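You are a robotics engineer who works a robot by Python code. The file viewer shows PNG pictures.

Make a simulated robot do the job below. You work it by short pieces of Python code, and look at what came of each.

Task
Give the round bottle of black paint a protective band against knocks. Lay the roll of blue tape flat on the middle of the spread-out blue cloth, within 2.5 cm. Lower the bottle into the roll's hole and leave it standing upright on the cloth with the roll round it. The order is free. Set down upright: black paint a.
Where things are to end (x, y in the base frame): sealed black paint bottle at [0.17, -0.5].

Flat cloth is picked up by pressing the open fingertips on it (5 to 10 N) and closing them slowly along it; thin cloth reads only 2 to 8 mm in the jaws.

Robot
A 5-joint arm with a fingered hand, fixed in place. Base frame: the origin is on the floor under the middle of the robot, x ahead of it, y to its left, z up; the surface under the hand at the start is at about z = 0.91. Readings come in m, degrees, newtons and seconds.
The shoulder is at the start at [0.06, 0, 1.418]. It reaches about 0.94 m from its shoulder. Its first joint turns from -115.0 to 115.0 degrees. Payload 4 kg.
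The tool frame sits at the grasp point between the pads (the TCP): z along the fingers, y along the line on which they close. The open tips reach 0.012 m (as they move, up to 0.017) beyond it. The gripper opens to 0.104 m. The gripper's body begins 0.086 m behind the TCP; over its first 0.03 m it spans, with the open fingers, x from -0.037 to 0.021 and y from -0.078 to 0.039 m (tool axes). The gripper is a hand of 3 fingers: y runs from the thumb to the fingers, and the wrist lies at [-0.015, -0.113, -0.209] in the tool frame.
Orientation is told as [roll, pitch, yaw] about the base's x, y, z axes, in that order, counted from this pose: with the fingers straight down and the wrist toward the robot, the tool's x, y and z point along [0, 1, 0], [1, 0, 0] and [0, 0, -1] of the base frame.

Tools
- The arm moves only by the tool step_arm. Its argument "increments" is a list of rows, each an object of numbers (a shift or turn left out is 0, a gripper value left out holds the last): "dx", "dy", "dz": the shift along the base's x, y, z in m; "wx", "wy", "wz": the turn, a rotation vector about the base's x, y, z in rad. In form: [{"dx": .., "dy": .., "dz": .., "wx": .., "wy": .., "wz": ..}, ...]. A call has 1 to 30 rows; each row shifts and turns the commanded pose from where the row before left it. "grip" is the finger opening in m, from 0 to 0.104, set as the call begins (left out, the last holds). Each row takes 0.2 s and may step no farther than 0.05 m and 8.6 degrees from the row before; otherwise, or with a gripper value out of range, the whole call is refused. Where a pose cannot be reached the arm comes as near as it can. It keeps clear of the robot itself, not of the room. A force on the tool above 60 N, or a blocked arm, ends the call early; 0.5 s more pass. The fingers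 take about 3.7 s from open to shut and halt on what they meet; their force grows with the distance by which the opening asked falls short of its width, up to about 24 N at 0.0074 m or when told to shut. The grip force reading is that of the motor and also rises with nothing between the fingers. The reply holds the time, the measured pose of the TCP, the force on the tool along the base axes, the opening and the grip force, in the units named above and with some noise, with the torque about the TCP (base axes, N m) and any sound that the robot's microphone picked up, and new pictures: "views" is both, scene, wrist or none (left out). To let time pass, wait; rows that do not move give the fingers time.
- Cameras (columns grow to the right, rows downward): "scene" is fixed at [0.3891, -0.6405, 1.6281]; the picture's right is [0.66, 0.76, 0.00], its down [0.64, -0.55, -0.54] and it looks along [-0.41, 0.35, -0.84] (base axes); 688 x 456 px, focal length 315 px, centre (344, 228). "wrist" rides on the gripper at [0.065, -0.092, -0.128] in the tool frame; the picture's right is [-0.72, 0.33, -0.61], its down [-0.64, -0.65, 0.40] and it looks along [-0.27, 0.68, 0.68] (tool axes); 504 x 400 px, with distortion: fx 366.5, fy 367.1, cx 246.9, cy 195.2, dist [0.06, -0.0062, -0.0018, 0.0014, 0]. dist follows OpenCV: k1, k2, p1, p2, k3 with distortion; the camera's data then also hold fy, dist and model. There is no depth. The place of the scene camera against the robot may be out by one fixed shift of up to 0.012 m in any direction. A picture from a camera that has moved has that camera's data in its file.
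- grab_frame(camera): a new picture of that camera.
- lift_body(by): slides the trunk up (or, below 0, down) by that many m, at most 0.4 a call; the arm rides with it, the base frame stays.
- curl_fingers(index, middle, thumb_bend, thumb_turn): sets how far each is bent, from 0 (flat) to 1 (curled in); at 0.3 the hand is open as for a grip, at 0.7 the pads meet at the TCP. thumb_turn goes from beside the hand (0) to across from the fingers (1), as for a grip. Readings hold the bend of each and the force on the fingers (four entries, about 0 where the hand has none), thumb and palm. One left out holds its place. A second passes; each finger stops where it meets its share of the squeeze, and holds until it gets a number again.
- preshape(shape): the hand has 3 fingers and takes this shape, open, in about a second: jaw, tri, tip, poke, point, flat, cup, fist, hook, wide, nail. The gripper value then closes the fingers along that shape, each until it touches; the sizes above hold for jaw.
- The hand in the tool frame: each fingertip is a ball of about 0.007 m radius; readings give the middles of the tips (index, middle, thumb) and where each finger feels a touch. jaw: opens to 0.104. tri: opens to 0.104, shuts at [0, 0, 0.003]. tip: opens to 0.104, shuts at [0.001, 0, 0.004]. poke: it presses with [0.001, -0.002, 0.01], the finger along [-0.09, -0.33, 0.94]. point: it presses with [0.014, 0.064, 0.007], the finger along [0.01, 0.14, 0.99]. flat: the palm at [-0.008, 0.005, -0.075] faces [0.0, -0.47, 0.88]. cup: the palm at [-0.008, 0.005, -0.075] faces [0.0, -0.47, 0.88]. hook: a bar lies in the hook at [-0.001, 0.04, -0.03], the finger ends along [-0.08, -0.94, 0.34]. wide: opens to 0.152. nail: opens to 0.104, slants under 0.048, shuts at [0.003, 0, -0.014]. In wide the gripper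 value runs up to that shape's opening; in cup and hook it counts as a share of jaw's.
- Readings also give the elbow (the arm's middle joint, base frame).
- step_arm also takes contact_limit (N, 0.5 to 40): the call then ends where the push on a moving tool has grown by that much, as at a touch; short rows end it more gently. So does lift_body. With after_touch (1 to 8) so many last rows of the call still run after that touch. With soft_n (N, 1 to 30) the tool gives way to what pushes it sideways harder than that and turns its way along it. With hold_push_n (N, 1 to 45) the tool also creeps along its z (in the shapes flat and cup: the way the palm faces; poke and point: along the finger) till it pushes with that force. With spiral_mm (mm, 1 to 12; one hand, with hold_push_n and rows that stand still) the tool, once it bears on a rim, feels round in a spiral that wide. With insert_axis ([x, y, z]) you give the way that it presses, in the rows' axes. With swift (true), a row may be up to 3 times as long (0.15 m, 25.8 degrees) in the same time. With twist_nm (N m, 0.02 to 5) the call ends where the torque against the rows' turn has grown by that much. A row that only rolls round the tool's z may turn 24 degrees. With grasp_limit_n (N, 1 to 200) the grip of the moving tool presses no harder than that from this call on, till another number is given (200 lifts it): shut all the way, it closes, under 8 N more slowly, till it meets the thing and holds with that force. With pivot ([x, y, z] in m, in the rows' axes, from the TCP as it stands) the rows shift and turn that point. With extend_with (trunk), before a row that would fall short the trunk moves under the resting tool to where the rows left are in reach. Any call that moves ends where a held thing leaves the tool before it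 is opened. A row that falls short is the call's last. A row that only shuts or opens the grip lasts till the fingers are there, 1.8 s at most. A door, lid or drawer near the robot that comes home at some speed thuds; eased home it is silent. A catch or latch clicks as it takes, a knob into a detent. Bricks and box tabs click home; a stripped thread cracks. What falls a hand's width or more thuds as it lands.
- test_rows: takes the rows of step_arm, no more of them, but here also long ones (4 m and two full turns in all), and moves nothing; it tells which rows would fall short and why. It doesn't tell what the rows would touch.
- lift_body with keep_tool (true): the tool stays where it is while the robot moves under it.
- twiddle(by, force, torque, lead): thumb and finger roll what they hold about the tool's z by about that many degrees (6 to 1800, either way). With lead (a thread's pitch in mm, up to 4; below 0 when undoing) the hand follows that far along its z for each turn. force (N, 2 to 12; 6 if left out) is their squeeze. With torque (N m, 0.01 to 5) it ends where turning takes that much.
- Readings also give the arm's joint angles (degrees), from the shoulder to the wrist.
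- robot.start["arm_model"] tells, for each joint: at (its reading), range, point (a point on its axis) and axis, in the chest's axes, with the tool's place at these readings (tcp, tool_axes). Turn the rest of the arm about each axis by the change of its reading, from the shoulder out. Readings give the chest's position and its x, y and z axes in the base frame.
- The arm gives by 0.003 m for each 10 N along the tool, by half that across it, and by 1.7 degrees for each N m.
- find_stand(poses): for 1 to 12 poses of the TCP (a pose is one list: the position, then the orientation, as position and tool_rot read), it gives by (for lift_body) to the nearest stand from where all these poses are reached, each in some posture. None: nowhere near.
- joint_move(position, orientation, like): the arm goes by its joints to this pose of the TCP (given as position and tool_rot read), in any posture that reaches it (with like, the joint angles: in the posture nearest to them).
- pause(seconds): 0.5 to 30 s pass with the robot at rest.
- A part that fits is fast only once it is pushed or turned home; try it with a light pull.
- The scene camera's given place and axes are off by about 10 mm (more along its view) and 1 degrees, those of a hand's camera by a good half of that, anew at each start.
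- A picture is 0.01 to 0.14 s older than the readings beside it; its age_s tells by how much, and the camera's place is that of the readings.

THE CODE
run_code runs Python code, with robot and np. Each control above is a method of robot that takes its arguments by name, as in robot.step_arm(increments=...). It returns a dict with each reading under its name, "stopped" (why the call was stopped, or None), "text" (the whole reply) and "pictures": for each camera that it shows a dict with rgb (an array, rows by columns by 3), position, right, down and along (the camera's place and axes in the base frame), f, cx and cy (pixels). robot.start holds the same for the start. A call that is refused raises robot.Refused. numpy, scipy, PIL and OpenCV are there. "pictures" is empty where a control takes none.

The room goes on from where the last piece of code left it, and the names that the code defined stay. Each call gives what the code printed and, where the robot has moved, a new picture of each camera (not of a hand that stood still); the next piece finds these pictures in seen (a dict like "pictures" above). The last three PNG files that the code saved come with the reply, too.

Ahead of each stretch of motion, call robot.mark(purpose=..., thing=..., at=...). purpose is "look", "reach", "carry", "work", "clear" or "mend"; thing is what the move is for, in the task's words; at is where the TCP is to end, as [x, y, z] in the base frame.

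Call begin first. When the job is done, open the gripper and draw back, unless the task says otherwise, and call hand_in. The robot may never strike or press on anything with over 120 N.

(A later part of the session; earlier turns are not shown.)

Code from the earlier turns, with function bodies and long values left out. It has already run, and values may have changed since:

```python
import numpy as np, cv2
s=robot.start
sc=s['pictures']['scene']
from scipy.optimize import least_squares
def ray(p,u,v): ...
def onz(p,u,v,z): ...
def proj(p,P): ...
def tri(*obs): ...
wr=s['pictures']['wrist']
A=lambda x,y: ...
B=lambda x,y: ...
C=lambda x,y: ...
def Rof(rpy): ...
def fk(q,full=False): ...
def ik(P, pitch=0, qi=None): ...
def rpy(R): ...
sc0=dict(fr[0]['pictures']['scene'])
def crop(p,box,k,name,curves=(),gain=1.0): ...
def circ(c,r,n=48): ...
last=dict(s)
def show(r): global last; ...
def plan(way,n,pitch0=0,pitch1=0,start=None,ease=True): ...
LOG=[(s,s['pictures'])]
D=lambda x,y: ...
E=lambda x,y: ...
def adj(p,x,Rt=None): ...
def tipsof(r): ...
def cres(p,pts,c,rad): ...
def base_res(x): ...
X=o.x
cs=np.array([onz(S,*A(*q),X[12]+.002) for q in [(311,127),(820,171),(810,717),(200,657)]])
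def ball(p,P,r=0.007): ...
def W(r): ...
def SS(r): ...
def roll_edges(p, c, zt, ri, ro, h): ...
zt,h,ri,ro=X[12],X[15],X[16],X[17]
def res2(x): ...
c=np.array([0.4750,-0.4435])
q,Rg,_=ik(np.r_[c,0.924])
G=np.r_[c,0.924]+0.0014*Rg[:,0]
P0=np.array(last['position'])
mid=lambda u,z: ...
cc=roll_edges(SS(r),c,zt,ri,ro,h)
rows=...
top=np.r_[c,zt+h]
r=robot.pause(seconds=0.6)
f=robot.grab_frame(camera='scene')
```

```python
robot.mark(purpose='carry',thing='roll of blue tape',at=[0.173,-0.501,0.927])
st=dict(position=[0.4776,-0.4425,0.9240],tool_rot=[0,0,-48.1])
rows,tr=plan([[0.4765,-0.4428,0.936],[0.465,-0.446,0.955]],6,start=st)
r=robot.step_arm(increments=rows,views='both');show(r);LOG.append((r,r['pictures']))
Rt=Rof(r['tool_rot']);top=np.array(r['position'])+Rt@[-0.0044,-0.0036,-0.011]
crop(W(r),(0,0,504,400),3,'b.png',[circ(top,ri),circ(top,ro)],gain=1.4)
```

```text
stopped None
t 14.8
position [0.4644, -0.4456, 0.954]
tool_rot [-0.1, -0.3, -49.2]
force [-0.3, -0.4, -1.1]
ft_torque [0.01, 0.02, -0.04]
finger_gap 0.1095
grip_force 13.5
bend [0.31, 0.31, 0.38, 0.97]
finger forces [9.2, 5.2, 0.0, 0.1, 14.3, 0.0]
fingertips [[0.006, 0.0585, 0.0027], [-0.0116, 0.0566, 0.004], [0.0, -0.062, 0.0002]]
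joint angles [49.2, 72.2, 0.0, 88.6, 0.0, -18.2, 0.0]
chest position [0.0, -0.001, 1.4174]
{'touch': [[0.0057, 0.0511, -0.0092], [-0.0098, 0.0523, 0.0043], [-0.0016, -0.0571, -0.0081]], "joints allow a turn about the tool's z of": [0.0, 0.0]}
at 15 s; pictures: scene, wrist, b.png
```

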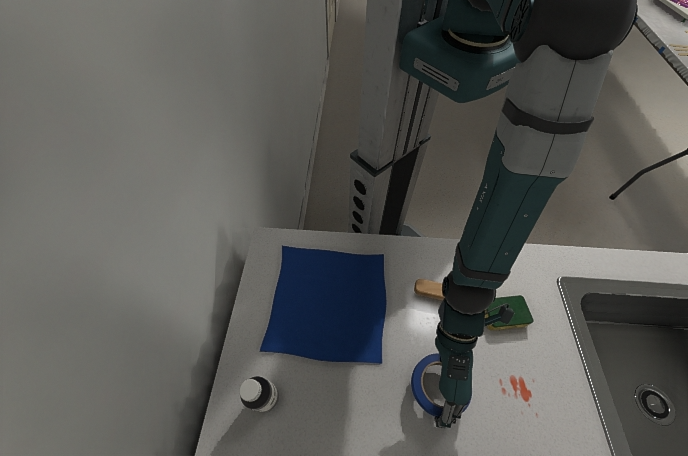

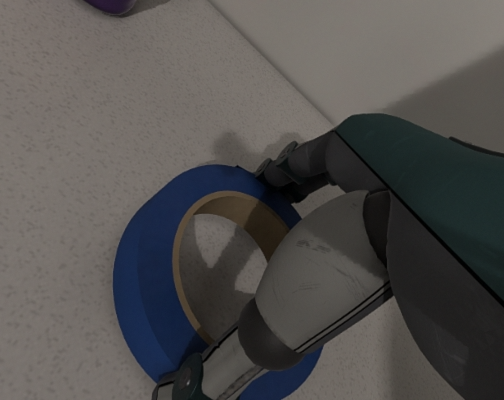

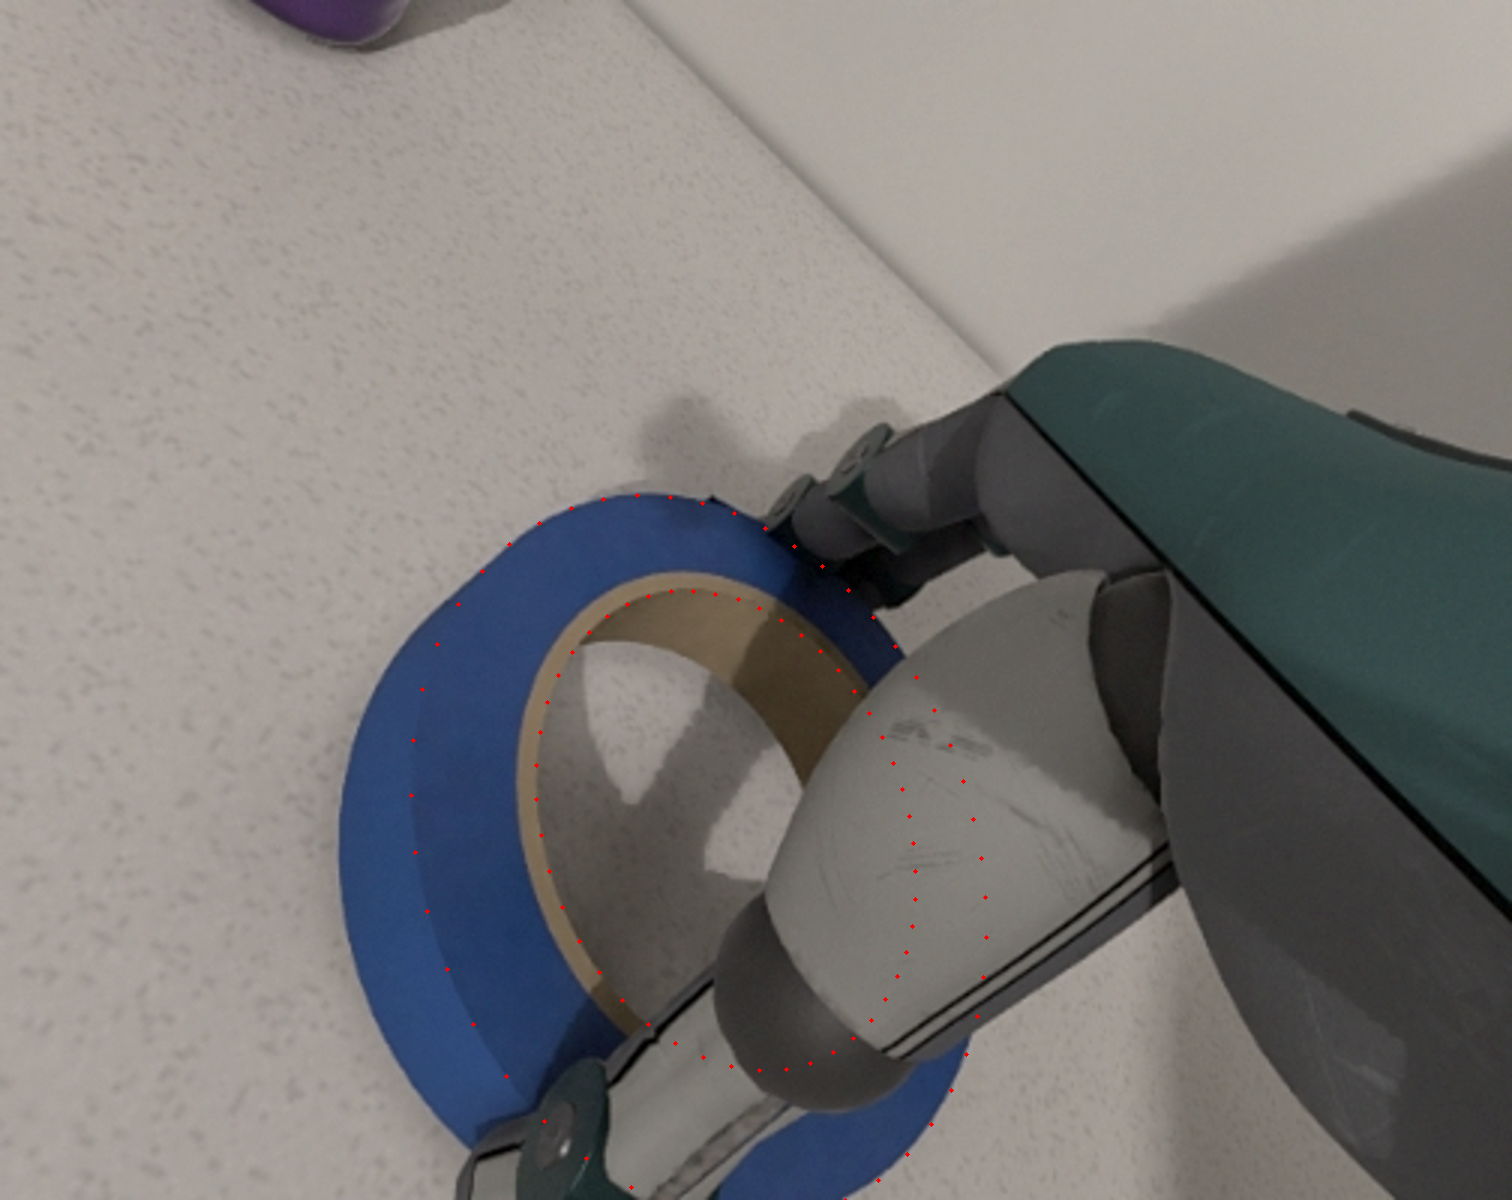

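```python
cg=np.array([0.168,-0.498]);q,Rg,_=ik(np.r_[cg,0.927]);G=np.r_[cg,0.927]+Rg@[0.004,0.003,0]
robot.mark(purpose='carry',thing='roll of blue tape',at=G.tolist())
def cmdst(P): return dict(position=list(P),tool_rot=rpy(ik(np.array(P))[1]))
H=np.r_[G[:2],0.942]
rows,tr=plan([[0.38,-0.472,0.968],[0.25,-0.496,0.968],[G[0]+0.012,G[1],0.955],H],15,start=cmdst([0.465,-0.446,0.955]))
r=robot.step_arm(increments=rows,views='both');show(r);LOG.append((r,r['pictures']))
if not r['stopped']:
    r=robot.step_arm(increments=[{'dz':-0.003}]*3+[{'dz':-0.002}]*5,contact_limit=3,views='both');show(r);LOG.append((r,r['pictures']))
Rt=Rof(r['tool_rot']);top=np.array(r['position'])+Rt@[-0.0044,-0.0036,-0.011]
crop(W(r),(0,0,504,400),3,'b.png',[circ(top,ri),circ(top,ro)],gain=1.4)
crop(SS(r),(230,220,410,420),5,'a.png',[circ(top,ri),circ(top,ro),cs],gain=1.6)
```

```text
stopped None
t 18.4
position [0.1713, -0.5002, 0.9405]
tool_rot [-0.1, -0.1, -79.1]
force [-0.6, -0.5, -0.2]
ft_torque [0.01, 0.01, -0.01]
finger_gap 0.1099
grip_force 13.5
bend [0.31, 0.31, 0.38, 0.97]
finger forces [9.0, 5.7, 0.1, 0.0, 14.8, 0.0]
fingertips [[0.0067, 0.0592, 0.0028], [-0.012, 0.0567, 0.0037], [0.0005, -0.0621, -0.0007]]
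joint angles [79.2, 69.7, 0.0, 105.4, 0.0, -32.3, -0.1]
chest position [-0.0001, -0.0011, 1.4174]
{'touch': [[0.0059, 0.0525, -0.0093], [-0.0094, 0.0528, 0.0039], [-0.0009, -0.0556, -0.0066]], "joints allow a turn about the tool's z of": [0.0, 0.0]}
stopped stopped in row 7: the force on the tool changed by as much as was asked; the commanded pose now lies on the row's line, as far along as the tool got
t 20.3
position [0.1704, -0.5, 0.9316]
tool_rot [-0.1, -0.1, -79.0]
force [0.4, -0.1, 0.1]
ft_torque [-0.02, 0.04, 0.0]
finger_gap 0.1104
grip_force 14.3
bend [0.3, 0.31, 0.38, 0.97]
finger forces [8.2, 5.5, 0.0, 0.1, 13.4, 0.0]
fingertips [[0.0067, 0.0592, 0.0028], [-0.0107, 0.057, 0.0058], [0.0005, -0.0621, -0.0007]]
joint angles [79.1, 71.3, 0.0, 104.3, 0.0, -32.8, -0.1]
chest position [-0.0001, -0.0008, 1.4174]
{'touch': [[0.0057, 0.0511, -0.0092], [-0.0104, 0.0521, 0.0044], [-0.0007, -0.0572, -0.0056]], "joints allow a turn about the tool's z of": [0.0, 0.0], 'stopped in row 7': "the force on the tool changed by as much as was asked; the commanded pose now lies on the row's line, as far along as the tool got"}
at 20 s; pictures: scene, wrist, b.png, a.png
```

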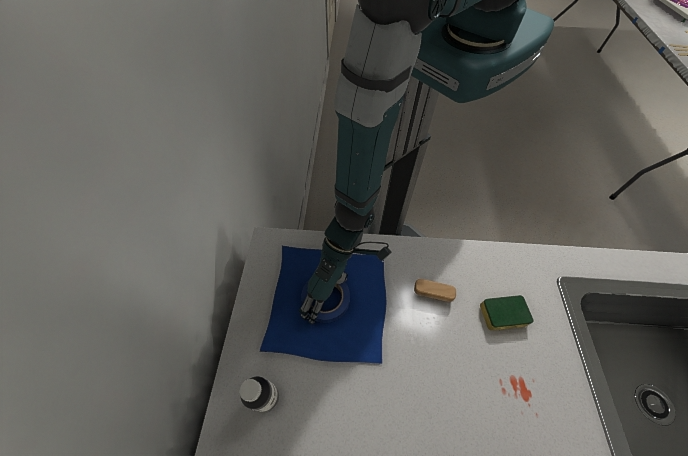

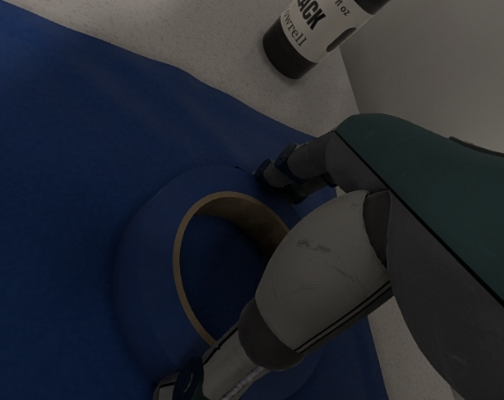

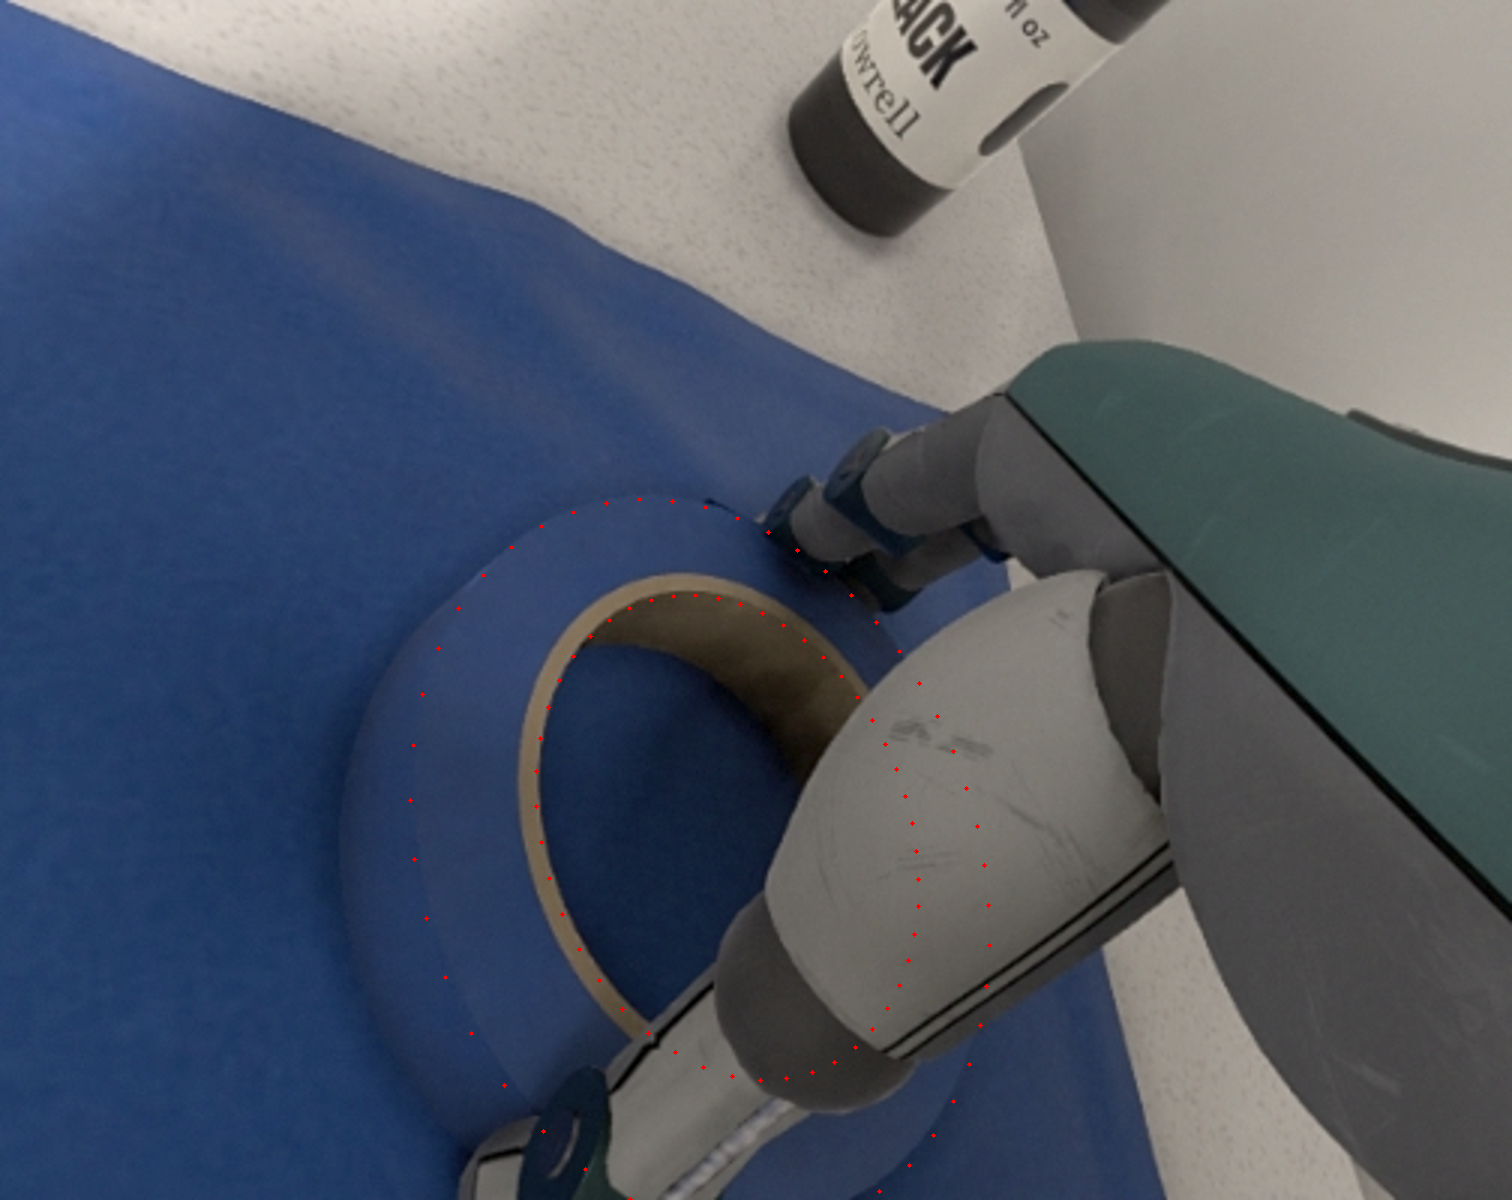

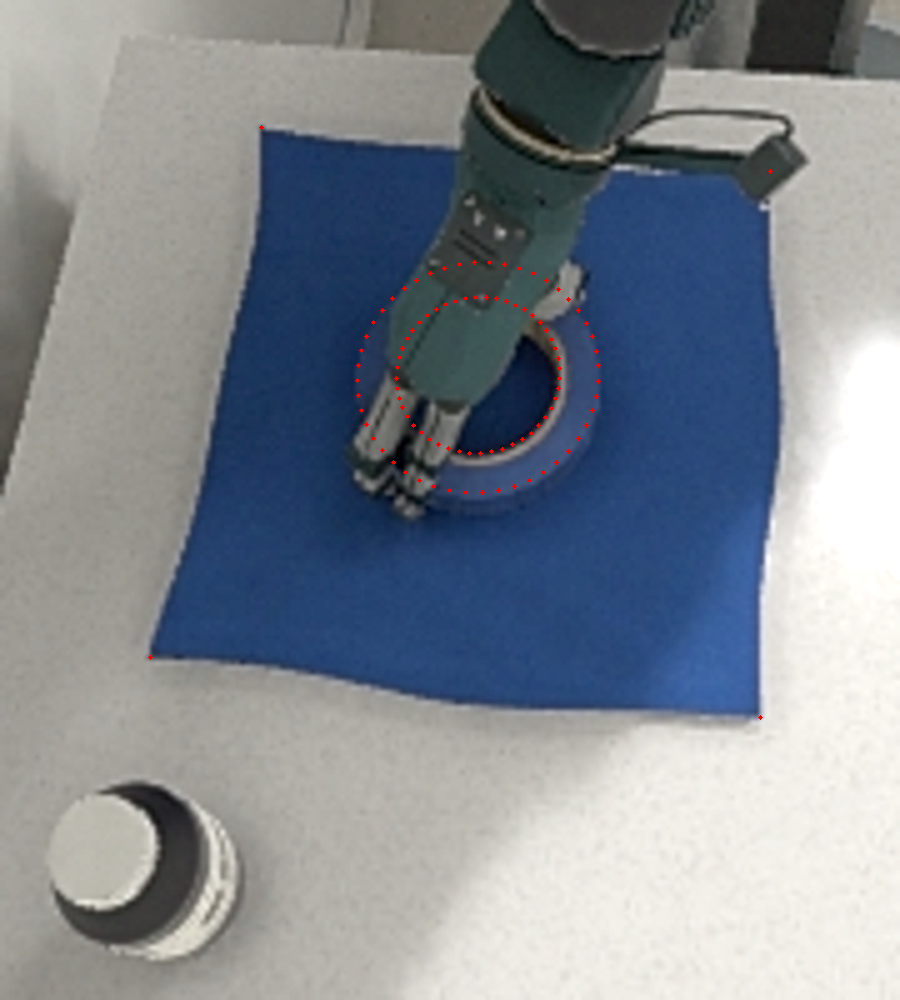

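```python
rp=LOG[-1][0];w3=rp['pictures']['wrist'];s3=rp['pictures']['scene']
F=lambda x,y:(230+x/16-.5,365+y/16-.5)
def side(p,pts,c,rad):
    out=[]
    for u,v in pts:
        o,d=ray(p,u,v);d2=d[:2]/np.linalg.norm(d[:2]);e=np.array(c[:2])-o[:2]
        out.append((abs(d2[0]*e[1]-d2[1]*e[0])-rad)*p['f']/np.linalg.norm(e))
    return np.array(out)
held_uv=proj(SS(rp),np.r_[roll_edges(SS(rp),cg,0.917,ri,ro,h)[0][:2],0.917+h])[0]
print(roll_edges(SS(rp),cg,0.917,ri,ro,h),top)
w3_in=[D(*q) for q in [(690,590),(538,770),(575,920),(570,660),(800,632),(630,1010)]]
def res3(x):
    R=res2(x);S=adj(sc,x[:6]);W3=adj(adj(w3,x[24:30]),x[6:12],Rof(rp['tool_rot']));W0=adj(wr,x[6:12],Rof(s['tool_rot']))
    for i in (5,6,7,8):R[i]=R[i]*0.3
    bx,by,rb,rc,hb=x[30:35];zt=x[12]
    R+=[x[24:27]/0.0005,x[27:30]/0.002,[(x[12]+x[15]-0.9345)/0.001]]
    R+=[side(W3,[D(797,101),D(878,2),D(908,228),D(1165,3)],[bx,by],rb),cres(W3,[D(790,135),D(820,193),D(870,235)],np.array([bx,by,zt+.001]),rb-.001)]
    R+=[cres(S,[F(779,490),F(730,655),F(610,742),F(750,370)],np.array([bx,by,zt+.002]),rb)*2]
    R+=[cres(S,[F(158,420),F(320,225),F(455,380),F(290,568),F(410,510),F(200,530)],np.array([bx,by,zt+hb]),rc)*2]
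    R+=[(proj(W0,[bx,by,zt+hb])[0]-C(848,278))/2.5]
    R+=[cres(W3,w3_in,x[35:38],x[16]),(proj(S,x[35:38])[0]-held_uv)/0.4]
    return R
o=least_squares(lambda x:np.concatenate(res3(x)),np.r_[X[:18],np.zeros(12),0.245,-0.722,0.031,0.018,0.135,0.166,-0.498,0.941],x_scale=0.01)
X=o.x;print(X,'\n',np.sqrt(np.diag(np.linalg.inv(o.jac.T@o.jac))),o.cost)
for q in res3(X)[-9:]:print(np.round(q,1))
zt,h,ri,ro=X[12],X[15],X[16],X[17];bx,by,rb,rc,hb=X[30:35]
S=adj(sc0,X[:6]);cs=np.array([onz(S,*A(*q),zt+.004) for q in [(311,127),(820,171),(810,717),(200,657)]]);print(cs.mean(0))
bm=[circ([bx,by,zt],rb),circ([bx,by,zt+hb],rc),circ([bx,by,zt+hb-.016],rc),circ([bx,by,zt+hb-.04],rb)]
crop(S,(230,365,290,425),16,'a.png',bm,gain=1.4)
crop(adj(wr,X[6:12],Rof(s['tool_rot'])),(265,90,365,190),10,'b.png',[b[::3] for b in bm],gain=1.6)
```

```text
(array([ 0.1658, -0.4987,  0.0427]), 13, np.float64(0.0012172640333807762)) [ 0.1654 -0.4973  0.9426]
[-0.0038  0.0017  0.0031  0.0063 -0.0057 -0.0033  0.0007 -0.007  -0.0122
  0.0021 -0.0062  0.0041  0.911   0.5061 -0.3524  0.0238  0.0375  0.0553
 -0.0004  0.     -0.0001 -0.      0.0012 -0.0002  0.0002  0.     -0.0002
  0.0012 -0.0005  0.0011  0.2454 -0.7176  0.0255  0.0154  0.1414  0.1659
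 -0.498   0.9397] 
 [0.0033 0.0039 0.0028 0.0052 0.0041 0.0033 0.0016 0.0015 0.0014 0.0038
 0.0036 0.0041 0.001  0.0013 0.0015 0.0006 0.0002 0.0003 0.0004 0.0004
 0.0004 0.0017 0.0017 0.0017 0.0005 0.0005 0.0005 0.0017 0.0019 0.0019
 0.002  0.0023 0.0004 0.0004 0.0029 0.0016 0.0018 0.0014] 23.72140315737312
[ 0.6 -0.2  0.5]
[0.2]
[-0.9  1.1 -0.1  0. ]
[-0.4 -0.5  0.6]
[-0.6  0.5  0.6 -0.3]
[-0.5  0.8 -0.4  0.1  0.6 -0.6]
[-0.8  0.2]
[ 0.3  0.3 -1.4 -0.  -0.1  1.3]
[-0.  -0.4]
[ 0.1675 -0.4945  0.915 ]
at 20 s; pictures: a.png, b.png
```

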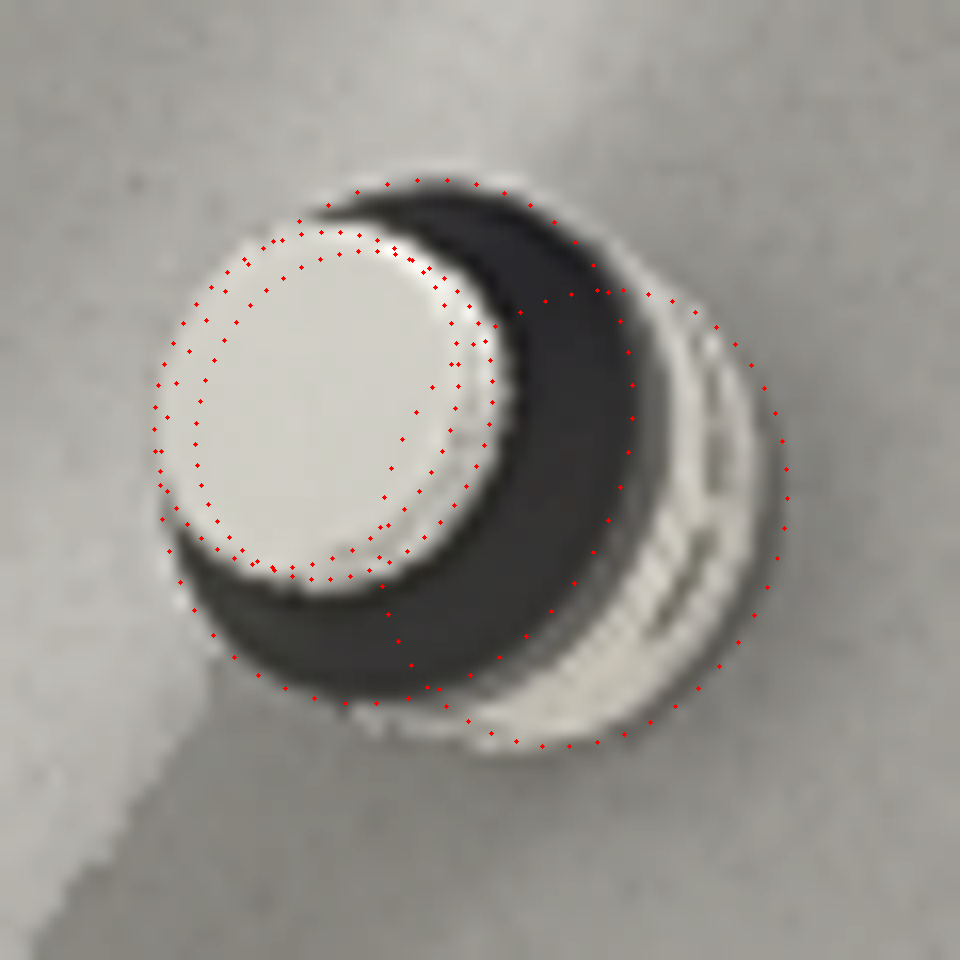

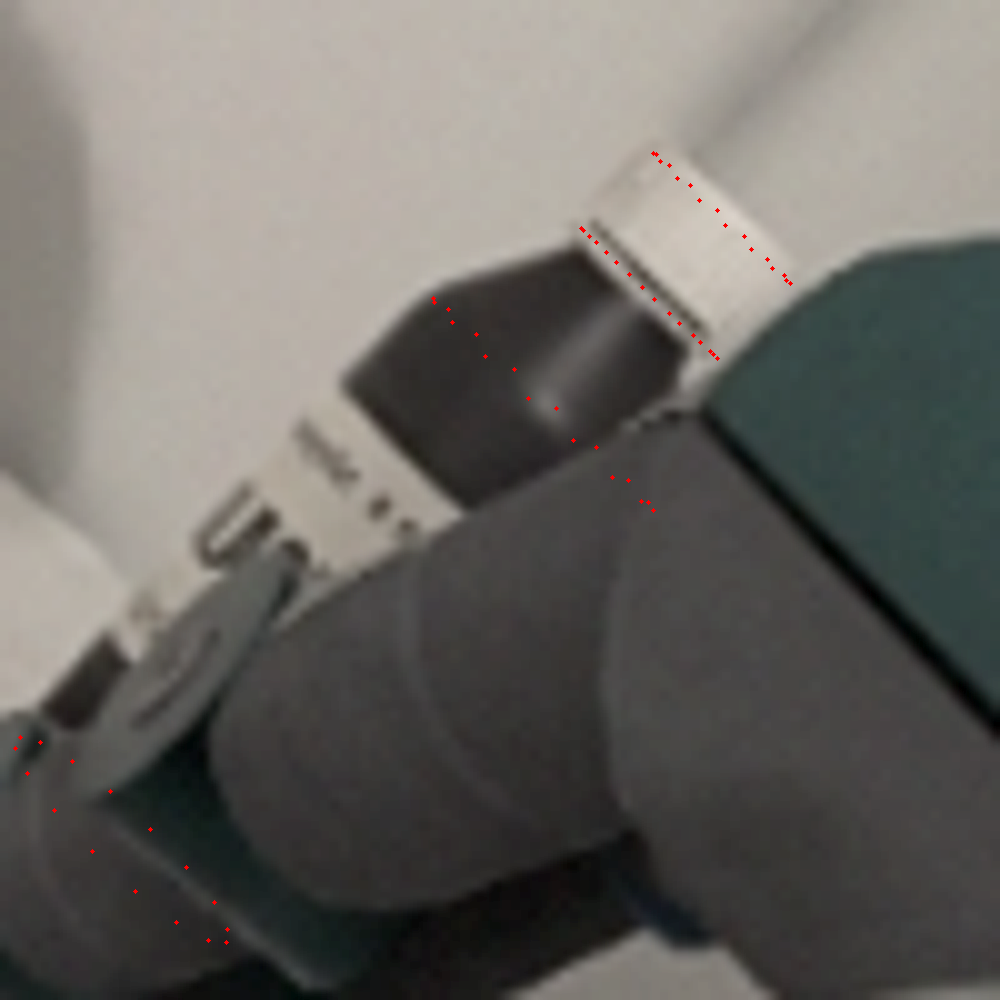

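```python
W2=W(LOG[2][0]);a,b=onz(W2,*D(985,175),zt),onz(W2,*D(1110,335),zt);n=np.cross(b-a,[0,0,1]);n/=np.linalg.norm(n)
dw=abs((np.array([bx,by,zt])-a)@n);print('back wall',a,b,dw)
assert dw>0.12
q,Rb,_=ik(np.array([bx,by,1.005]));GB=np.array([bx,by,1.005])+0.0016*Rb[:,0]
robot.mark(purpose='clear',thing='roll of blue tape',at=[0.172,-0.503,0.97])
r=robot.step_arm(increments=[{}],grip=0.134,views='both');show(r);LOG.append((r,r['pictures']))
if r['finger_gap']>0.125 and max(r['finger forces'])<0.6:
    robot.mark(purpose='reach',thing='bottle of black paint',at=GB.tolist())
    HB=np.r_[GB[:2],1.082]
    rows,tr=plan([[0.171,-0.501,0.965],[0.180,-0.53,1.04],[0.205,-0.60,1.092],[0.233,-0.68,1.096],HB],16)
    r=robot.step_arm(increments=rows,views='both');show(r);LOG.append((r,r['pictures']))
crop(W(r),(0,0,504,400),3,'b.png',bm,gain=1.4)
crop(SS(r),(200,240,400,456),5,'a.png',[cs],gain=1.6)
```

```text
back wall [ 0.7242 -0.5434  0.911 ] [ 0.6708 -0.5931  0.911 ] 0.19829217534117718
stopped None
t 21.5
position [0.1716, -0.4998, 0.9305]
tool_rot [-0.1, -0.1, -79.0]
force [0.1, -0.9, -0.2]
ft_torque [0.03, -0.01, 0.02]
finger_gap 0.1333
grip_force 0.1
bend [0.21, 0.22, 0.0, 1.0]
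finger forces [0.0, 0.1, 0.0, 0.0, 0.1, 0.0]
fingertips [[0.006, 0.0737, -0.007], [-0.0113, 0.0735, -0.0052], [0.0, -0.0738, -0.0068]]
joint angles [79.1, 71.5, 0.0, 104.1, 0.0, -32.8, -0.1]
chest position [-0.0001, -0.001, 1.4174]
{'mean force': [0.33, -0.3, 0.61], "joints allow a turn about the tool's z of": [0.0, 0.0]}
stopped None
t 25.1
position [0.2471, -0.7172, 1.0821]
tool_rot [0.2, 0.1, -76.7]
force [-0.6, 0.2, 0.4]
ft_torque [0.04, -0.01, 0.05]
finger_gap 0.1335
grip_force 0.1
bend [0.21, 0.22, 0.0, 1.0]
finger forces [0.1, 0.0, 0.0, 0.1, 0.0, 0.0]
fingertips [[0.006, 0.0737, -0.007], [-0.0113, 0.0735, -0.0052], [0.0, -0.0738, -0.0068]]
joint angles [76.5, 71.1, 0.0, 59.1, 0.0, 12.9, 0.3]
chest position [0.0, -0.0011, 1.4174]
{"joints allow a turn about the tool's z of": [0.0, 0.0]}
at 25 s; pictures: scene, wrist, b.png, a.png
```

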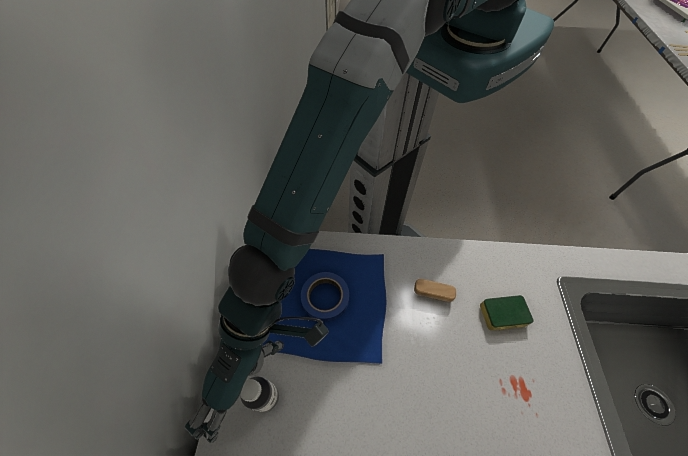

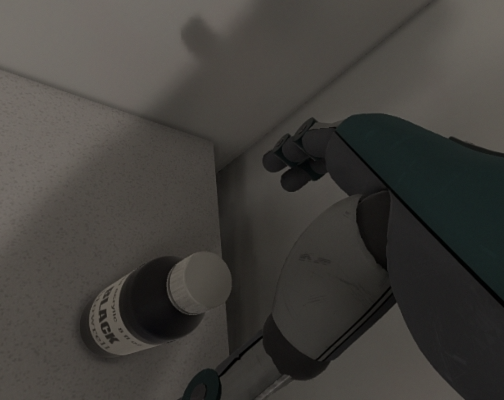

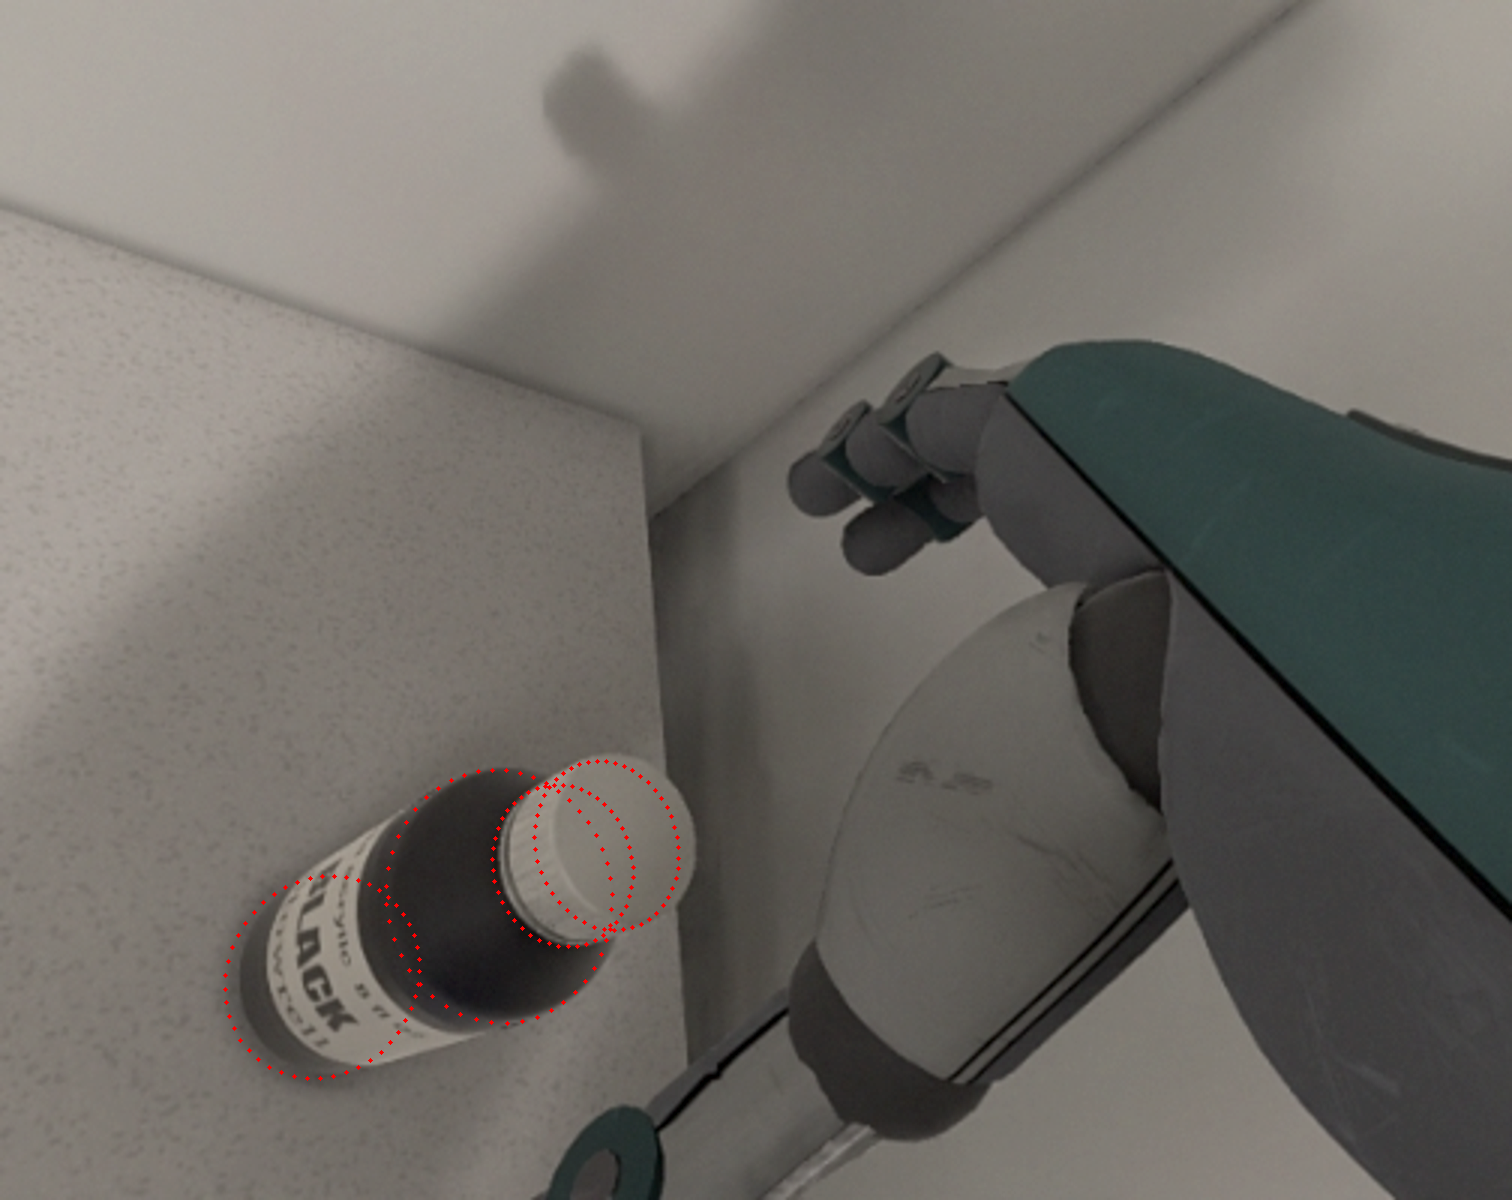

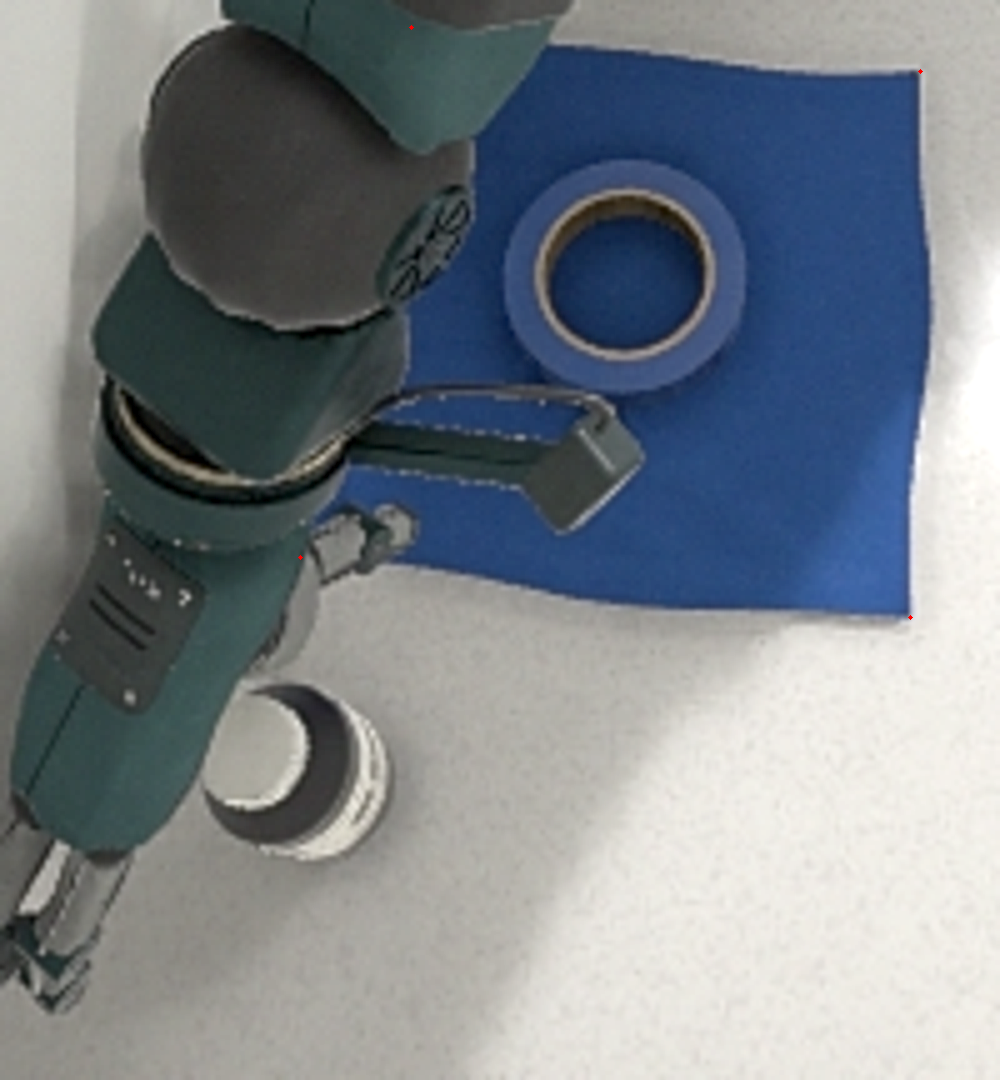

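```python
r4=LOG[-1][0];w4=r4['pictures']['wrist']
def res4(x):
    R=res3(x);W4=adj(adj(w4,x[38:44]),x[6:12],Rof(r4['tool_rot']));bx,by,rb,rc,hb=x[30:35];zt=x[12]
    R+=[x[38:41]/0.0005,x[41:44]/0.002]
    R+=[cres(W4,[D(695,840),D(615,753),D(553,830),D(630,929),D(675,785),D(580,900)],np.array([bx,by,zt+hb]),rc)]
    R+=[side(W4,[D(370,829),D(310,868),D(470,1038),D(390,1062)],[bx,by],rb),cres(W4,[D(238,985),D(275,1060)],np.array([bx,by,zt+.002]),rb-.0005)]
    return R
o=least_squares(lambda x:np.concatenate(res4(x)),np.r_[X,np.zeros(6)],x_scale=0.01);X=o.x;print(X,o.cost)
zt,h,ri,ro=X[12],X[15],X[16],X[17];old=np.array([bx,by]);bx,by,rb,rc,hb=X[30:35]
hole=roll_edges(SS(r4),cg,zt+0.004,ri,ro,h);print('hole',hole)
assert np.linalg.norm(old-[bx,by])<0.005
GB=np.array([bx,by,1.007])+0.0016*Rb[:,0]
robot.mark(purpose='reach',thing='bottle of black paint',at=GB.tolist())
rows,tr=plan([GB],10)
r=robot.step_arm(increments=rows,grip=0.08,views='both');show(r);LOG.append((r,r['pictures']))
bm=[circ([bx,by,zt],rb),circ([bx,by,zt+hb],rc),circ([bx,by,zt+hb-.04],rb)]
crop(W(r),(0,0,504,400),3,'b.png',bm,gain=1.4)
crop(SS(r),(200,240,400,456),5,'a.png',bm+[circ(np.r_[hole[0][:2],zt+.004+h],ri)],gain=1.6)
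```

```text
[-0.006  -0.0012  0.0049  0.0076 -0.0082 -0.0038  0.0007 -0.0063 -0.0125
  0.0022 -0.0071  0.0058  0.911   0.5064 -0.3534  0.0236  0.0376  0.0555
 -0.0004  0.     -0.0002 -0.      0.0014 -0.0002  0.      0.     -0.0002
  0.0013 -0.0002  0.0005  0.2444 -0.7198  0.0262  0.0156  0.1441  0.1651
 -0.4992  0.9392  0.0001  0.0001 -0.0003  0.0011  0.0002  0.0002] 30.814683710924907
hole (array([ 0.1628, -0.4983,  0.0419]), 27, np.float64(0.00018856005011167))
stopped None
t 27.3
position [0.2463, -0.7194, 1.0066]
tool_rot [-0.4, -0.2, -76.3]
force [-0.3, 0.0, -0.2]
ft_torque [0.0, 0.0, 0.01]
finger_gap 0.0786
grip_force 0.0
bend [0.4, 0.39, 0.4, 0.99]
finger forces [0.1, 0.1, 0.0, 0.0, 0.0, 0.0]
fingertips [[0.0064, 0.0468, 0.0037], [-0.0096, 0.047, 0.0046], [0.0, -0.0485, 0.0031]]
joint angles [76.6, 82.1, 0.0, 50.4, 0.0, 10.3, -0.4]
chest position [-0.0001, -0.001, 1.4174]
{"joints allow a turn about the tool's z of": [0.0, 0.0]}
at 27 s; pictures: scene, wrist, b.png, a.png
```

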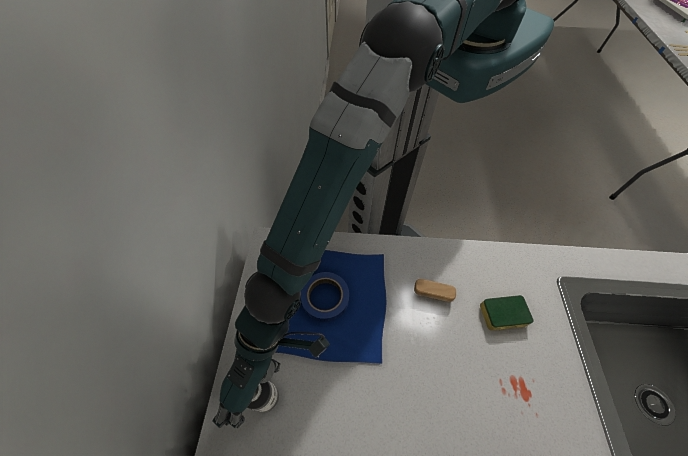

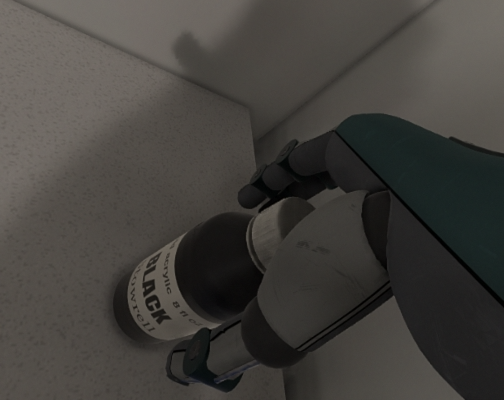

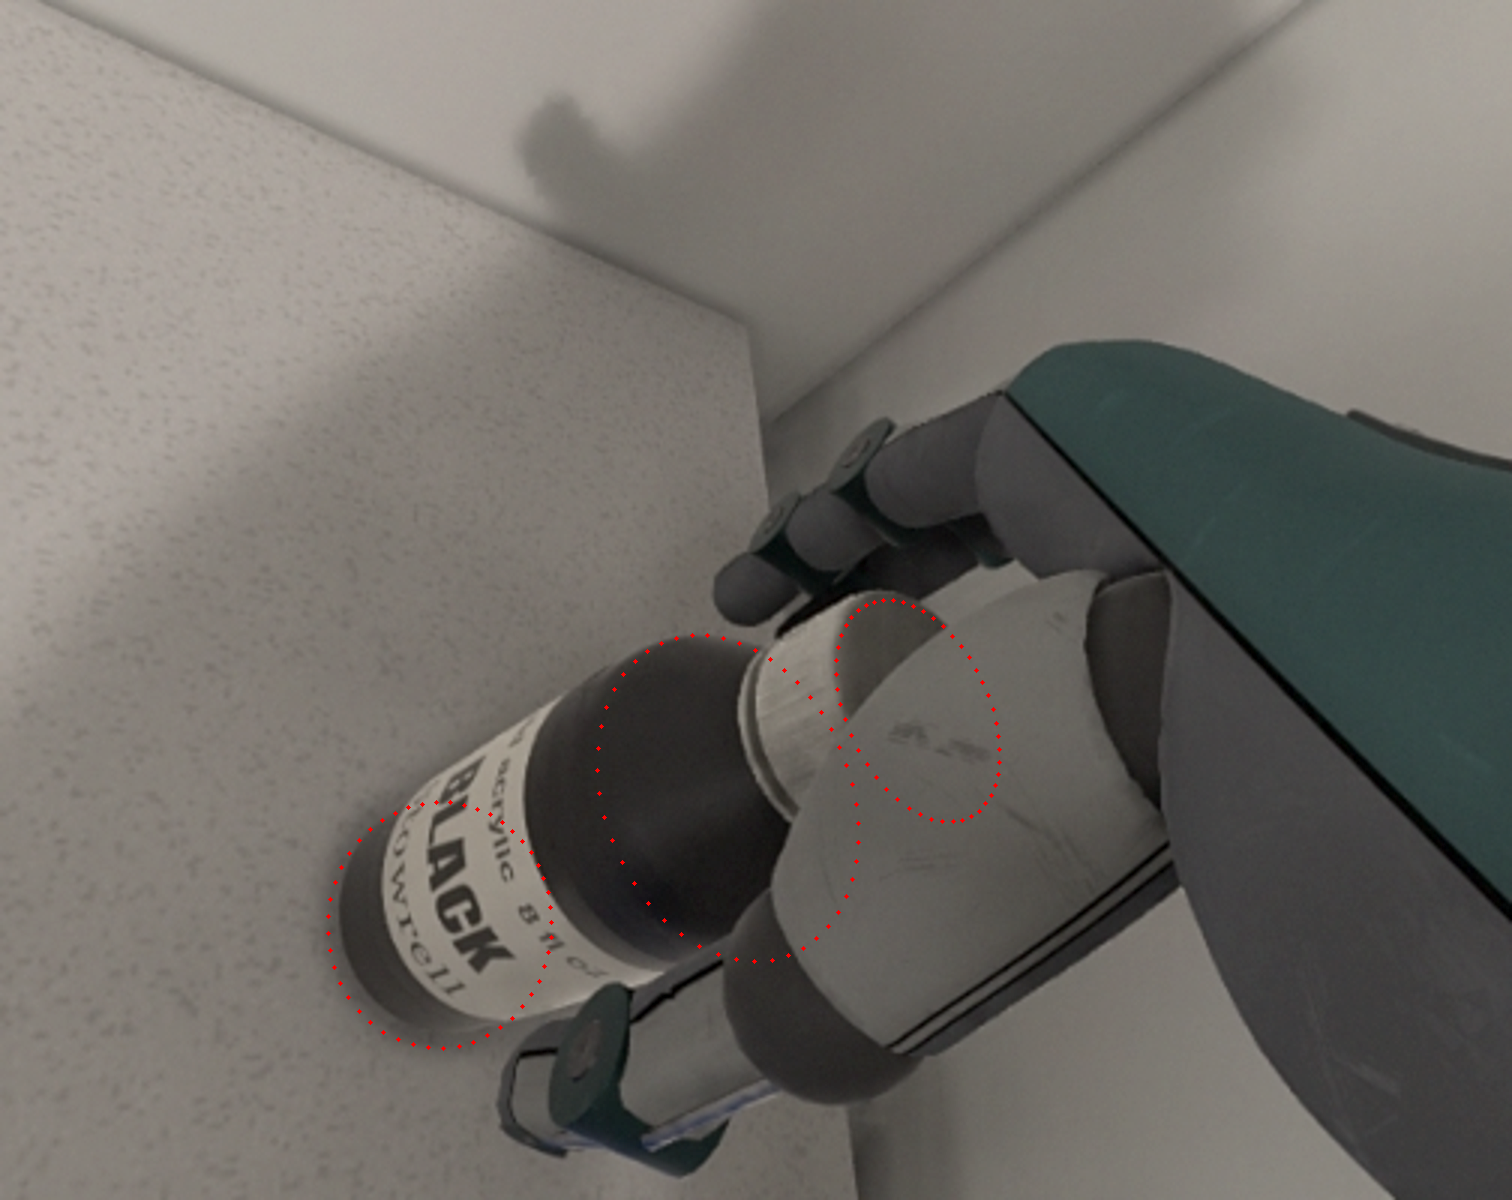

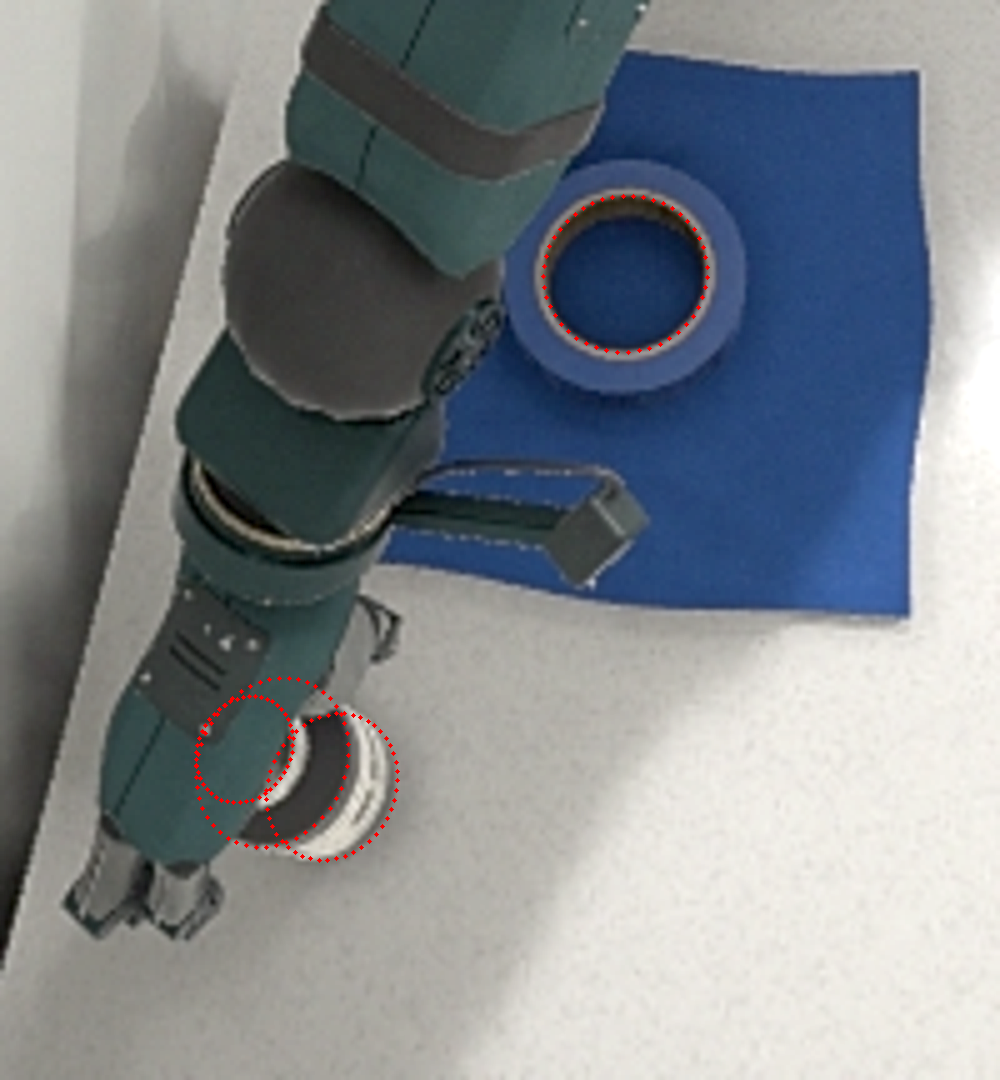

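```python
r=robot.step_arm(increments=[{},{},{}],grip=0.035,grasp_limit_n=16,views='both');show(r);LOG.append((r,r['pictures']))
crop(W(r),(0,0,504,400),3,'b.png',bm,gain=1.4)
```

```text
stopped None
t 28.9
position [0.2465, -0.7197, 1.0065]
tool_rot [-0.3, -0.3, -76.3]
force [0.5, -0.6, -0.3]
ft_torque [-0.1, -0.02, 0.01]
finger_gap 0.043
grip_force 16.2
bend [0.54, 0.54, 0.54, 1.0]
finger forces [9.6, 5.4, 0.1, 0.0, 15.6, 0.1]
fingertips [[0.0063, 0.0271, 0.0037], [-0.0106, 0.0274, 0.0039], [-0.0002, -0.0307, 0.0027]]
joint angles [76.6, 82.1, 0.0, 50.3, 0.0, 10.3, -0.4]
chest position [-0.0001, -0.001, 1.4174]
{'mean force': [0.07, 0.15, 0.14], 'touch': [[0.0052, 0.024, 0.0043], [-0.01, 0.0226, 0.0043], [-0.0003, -0.0252, 0.0031]], "joints allow a turn about the tool's z of": [0.0, 0.0]}
at 29 s; pictures: scene, wrist, b.png
```

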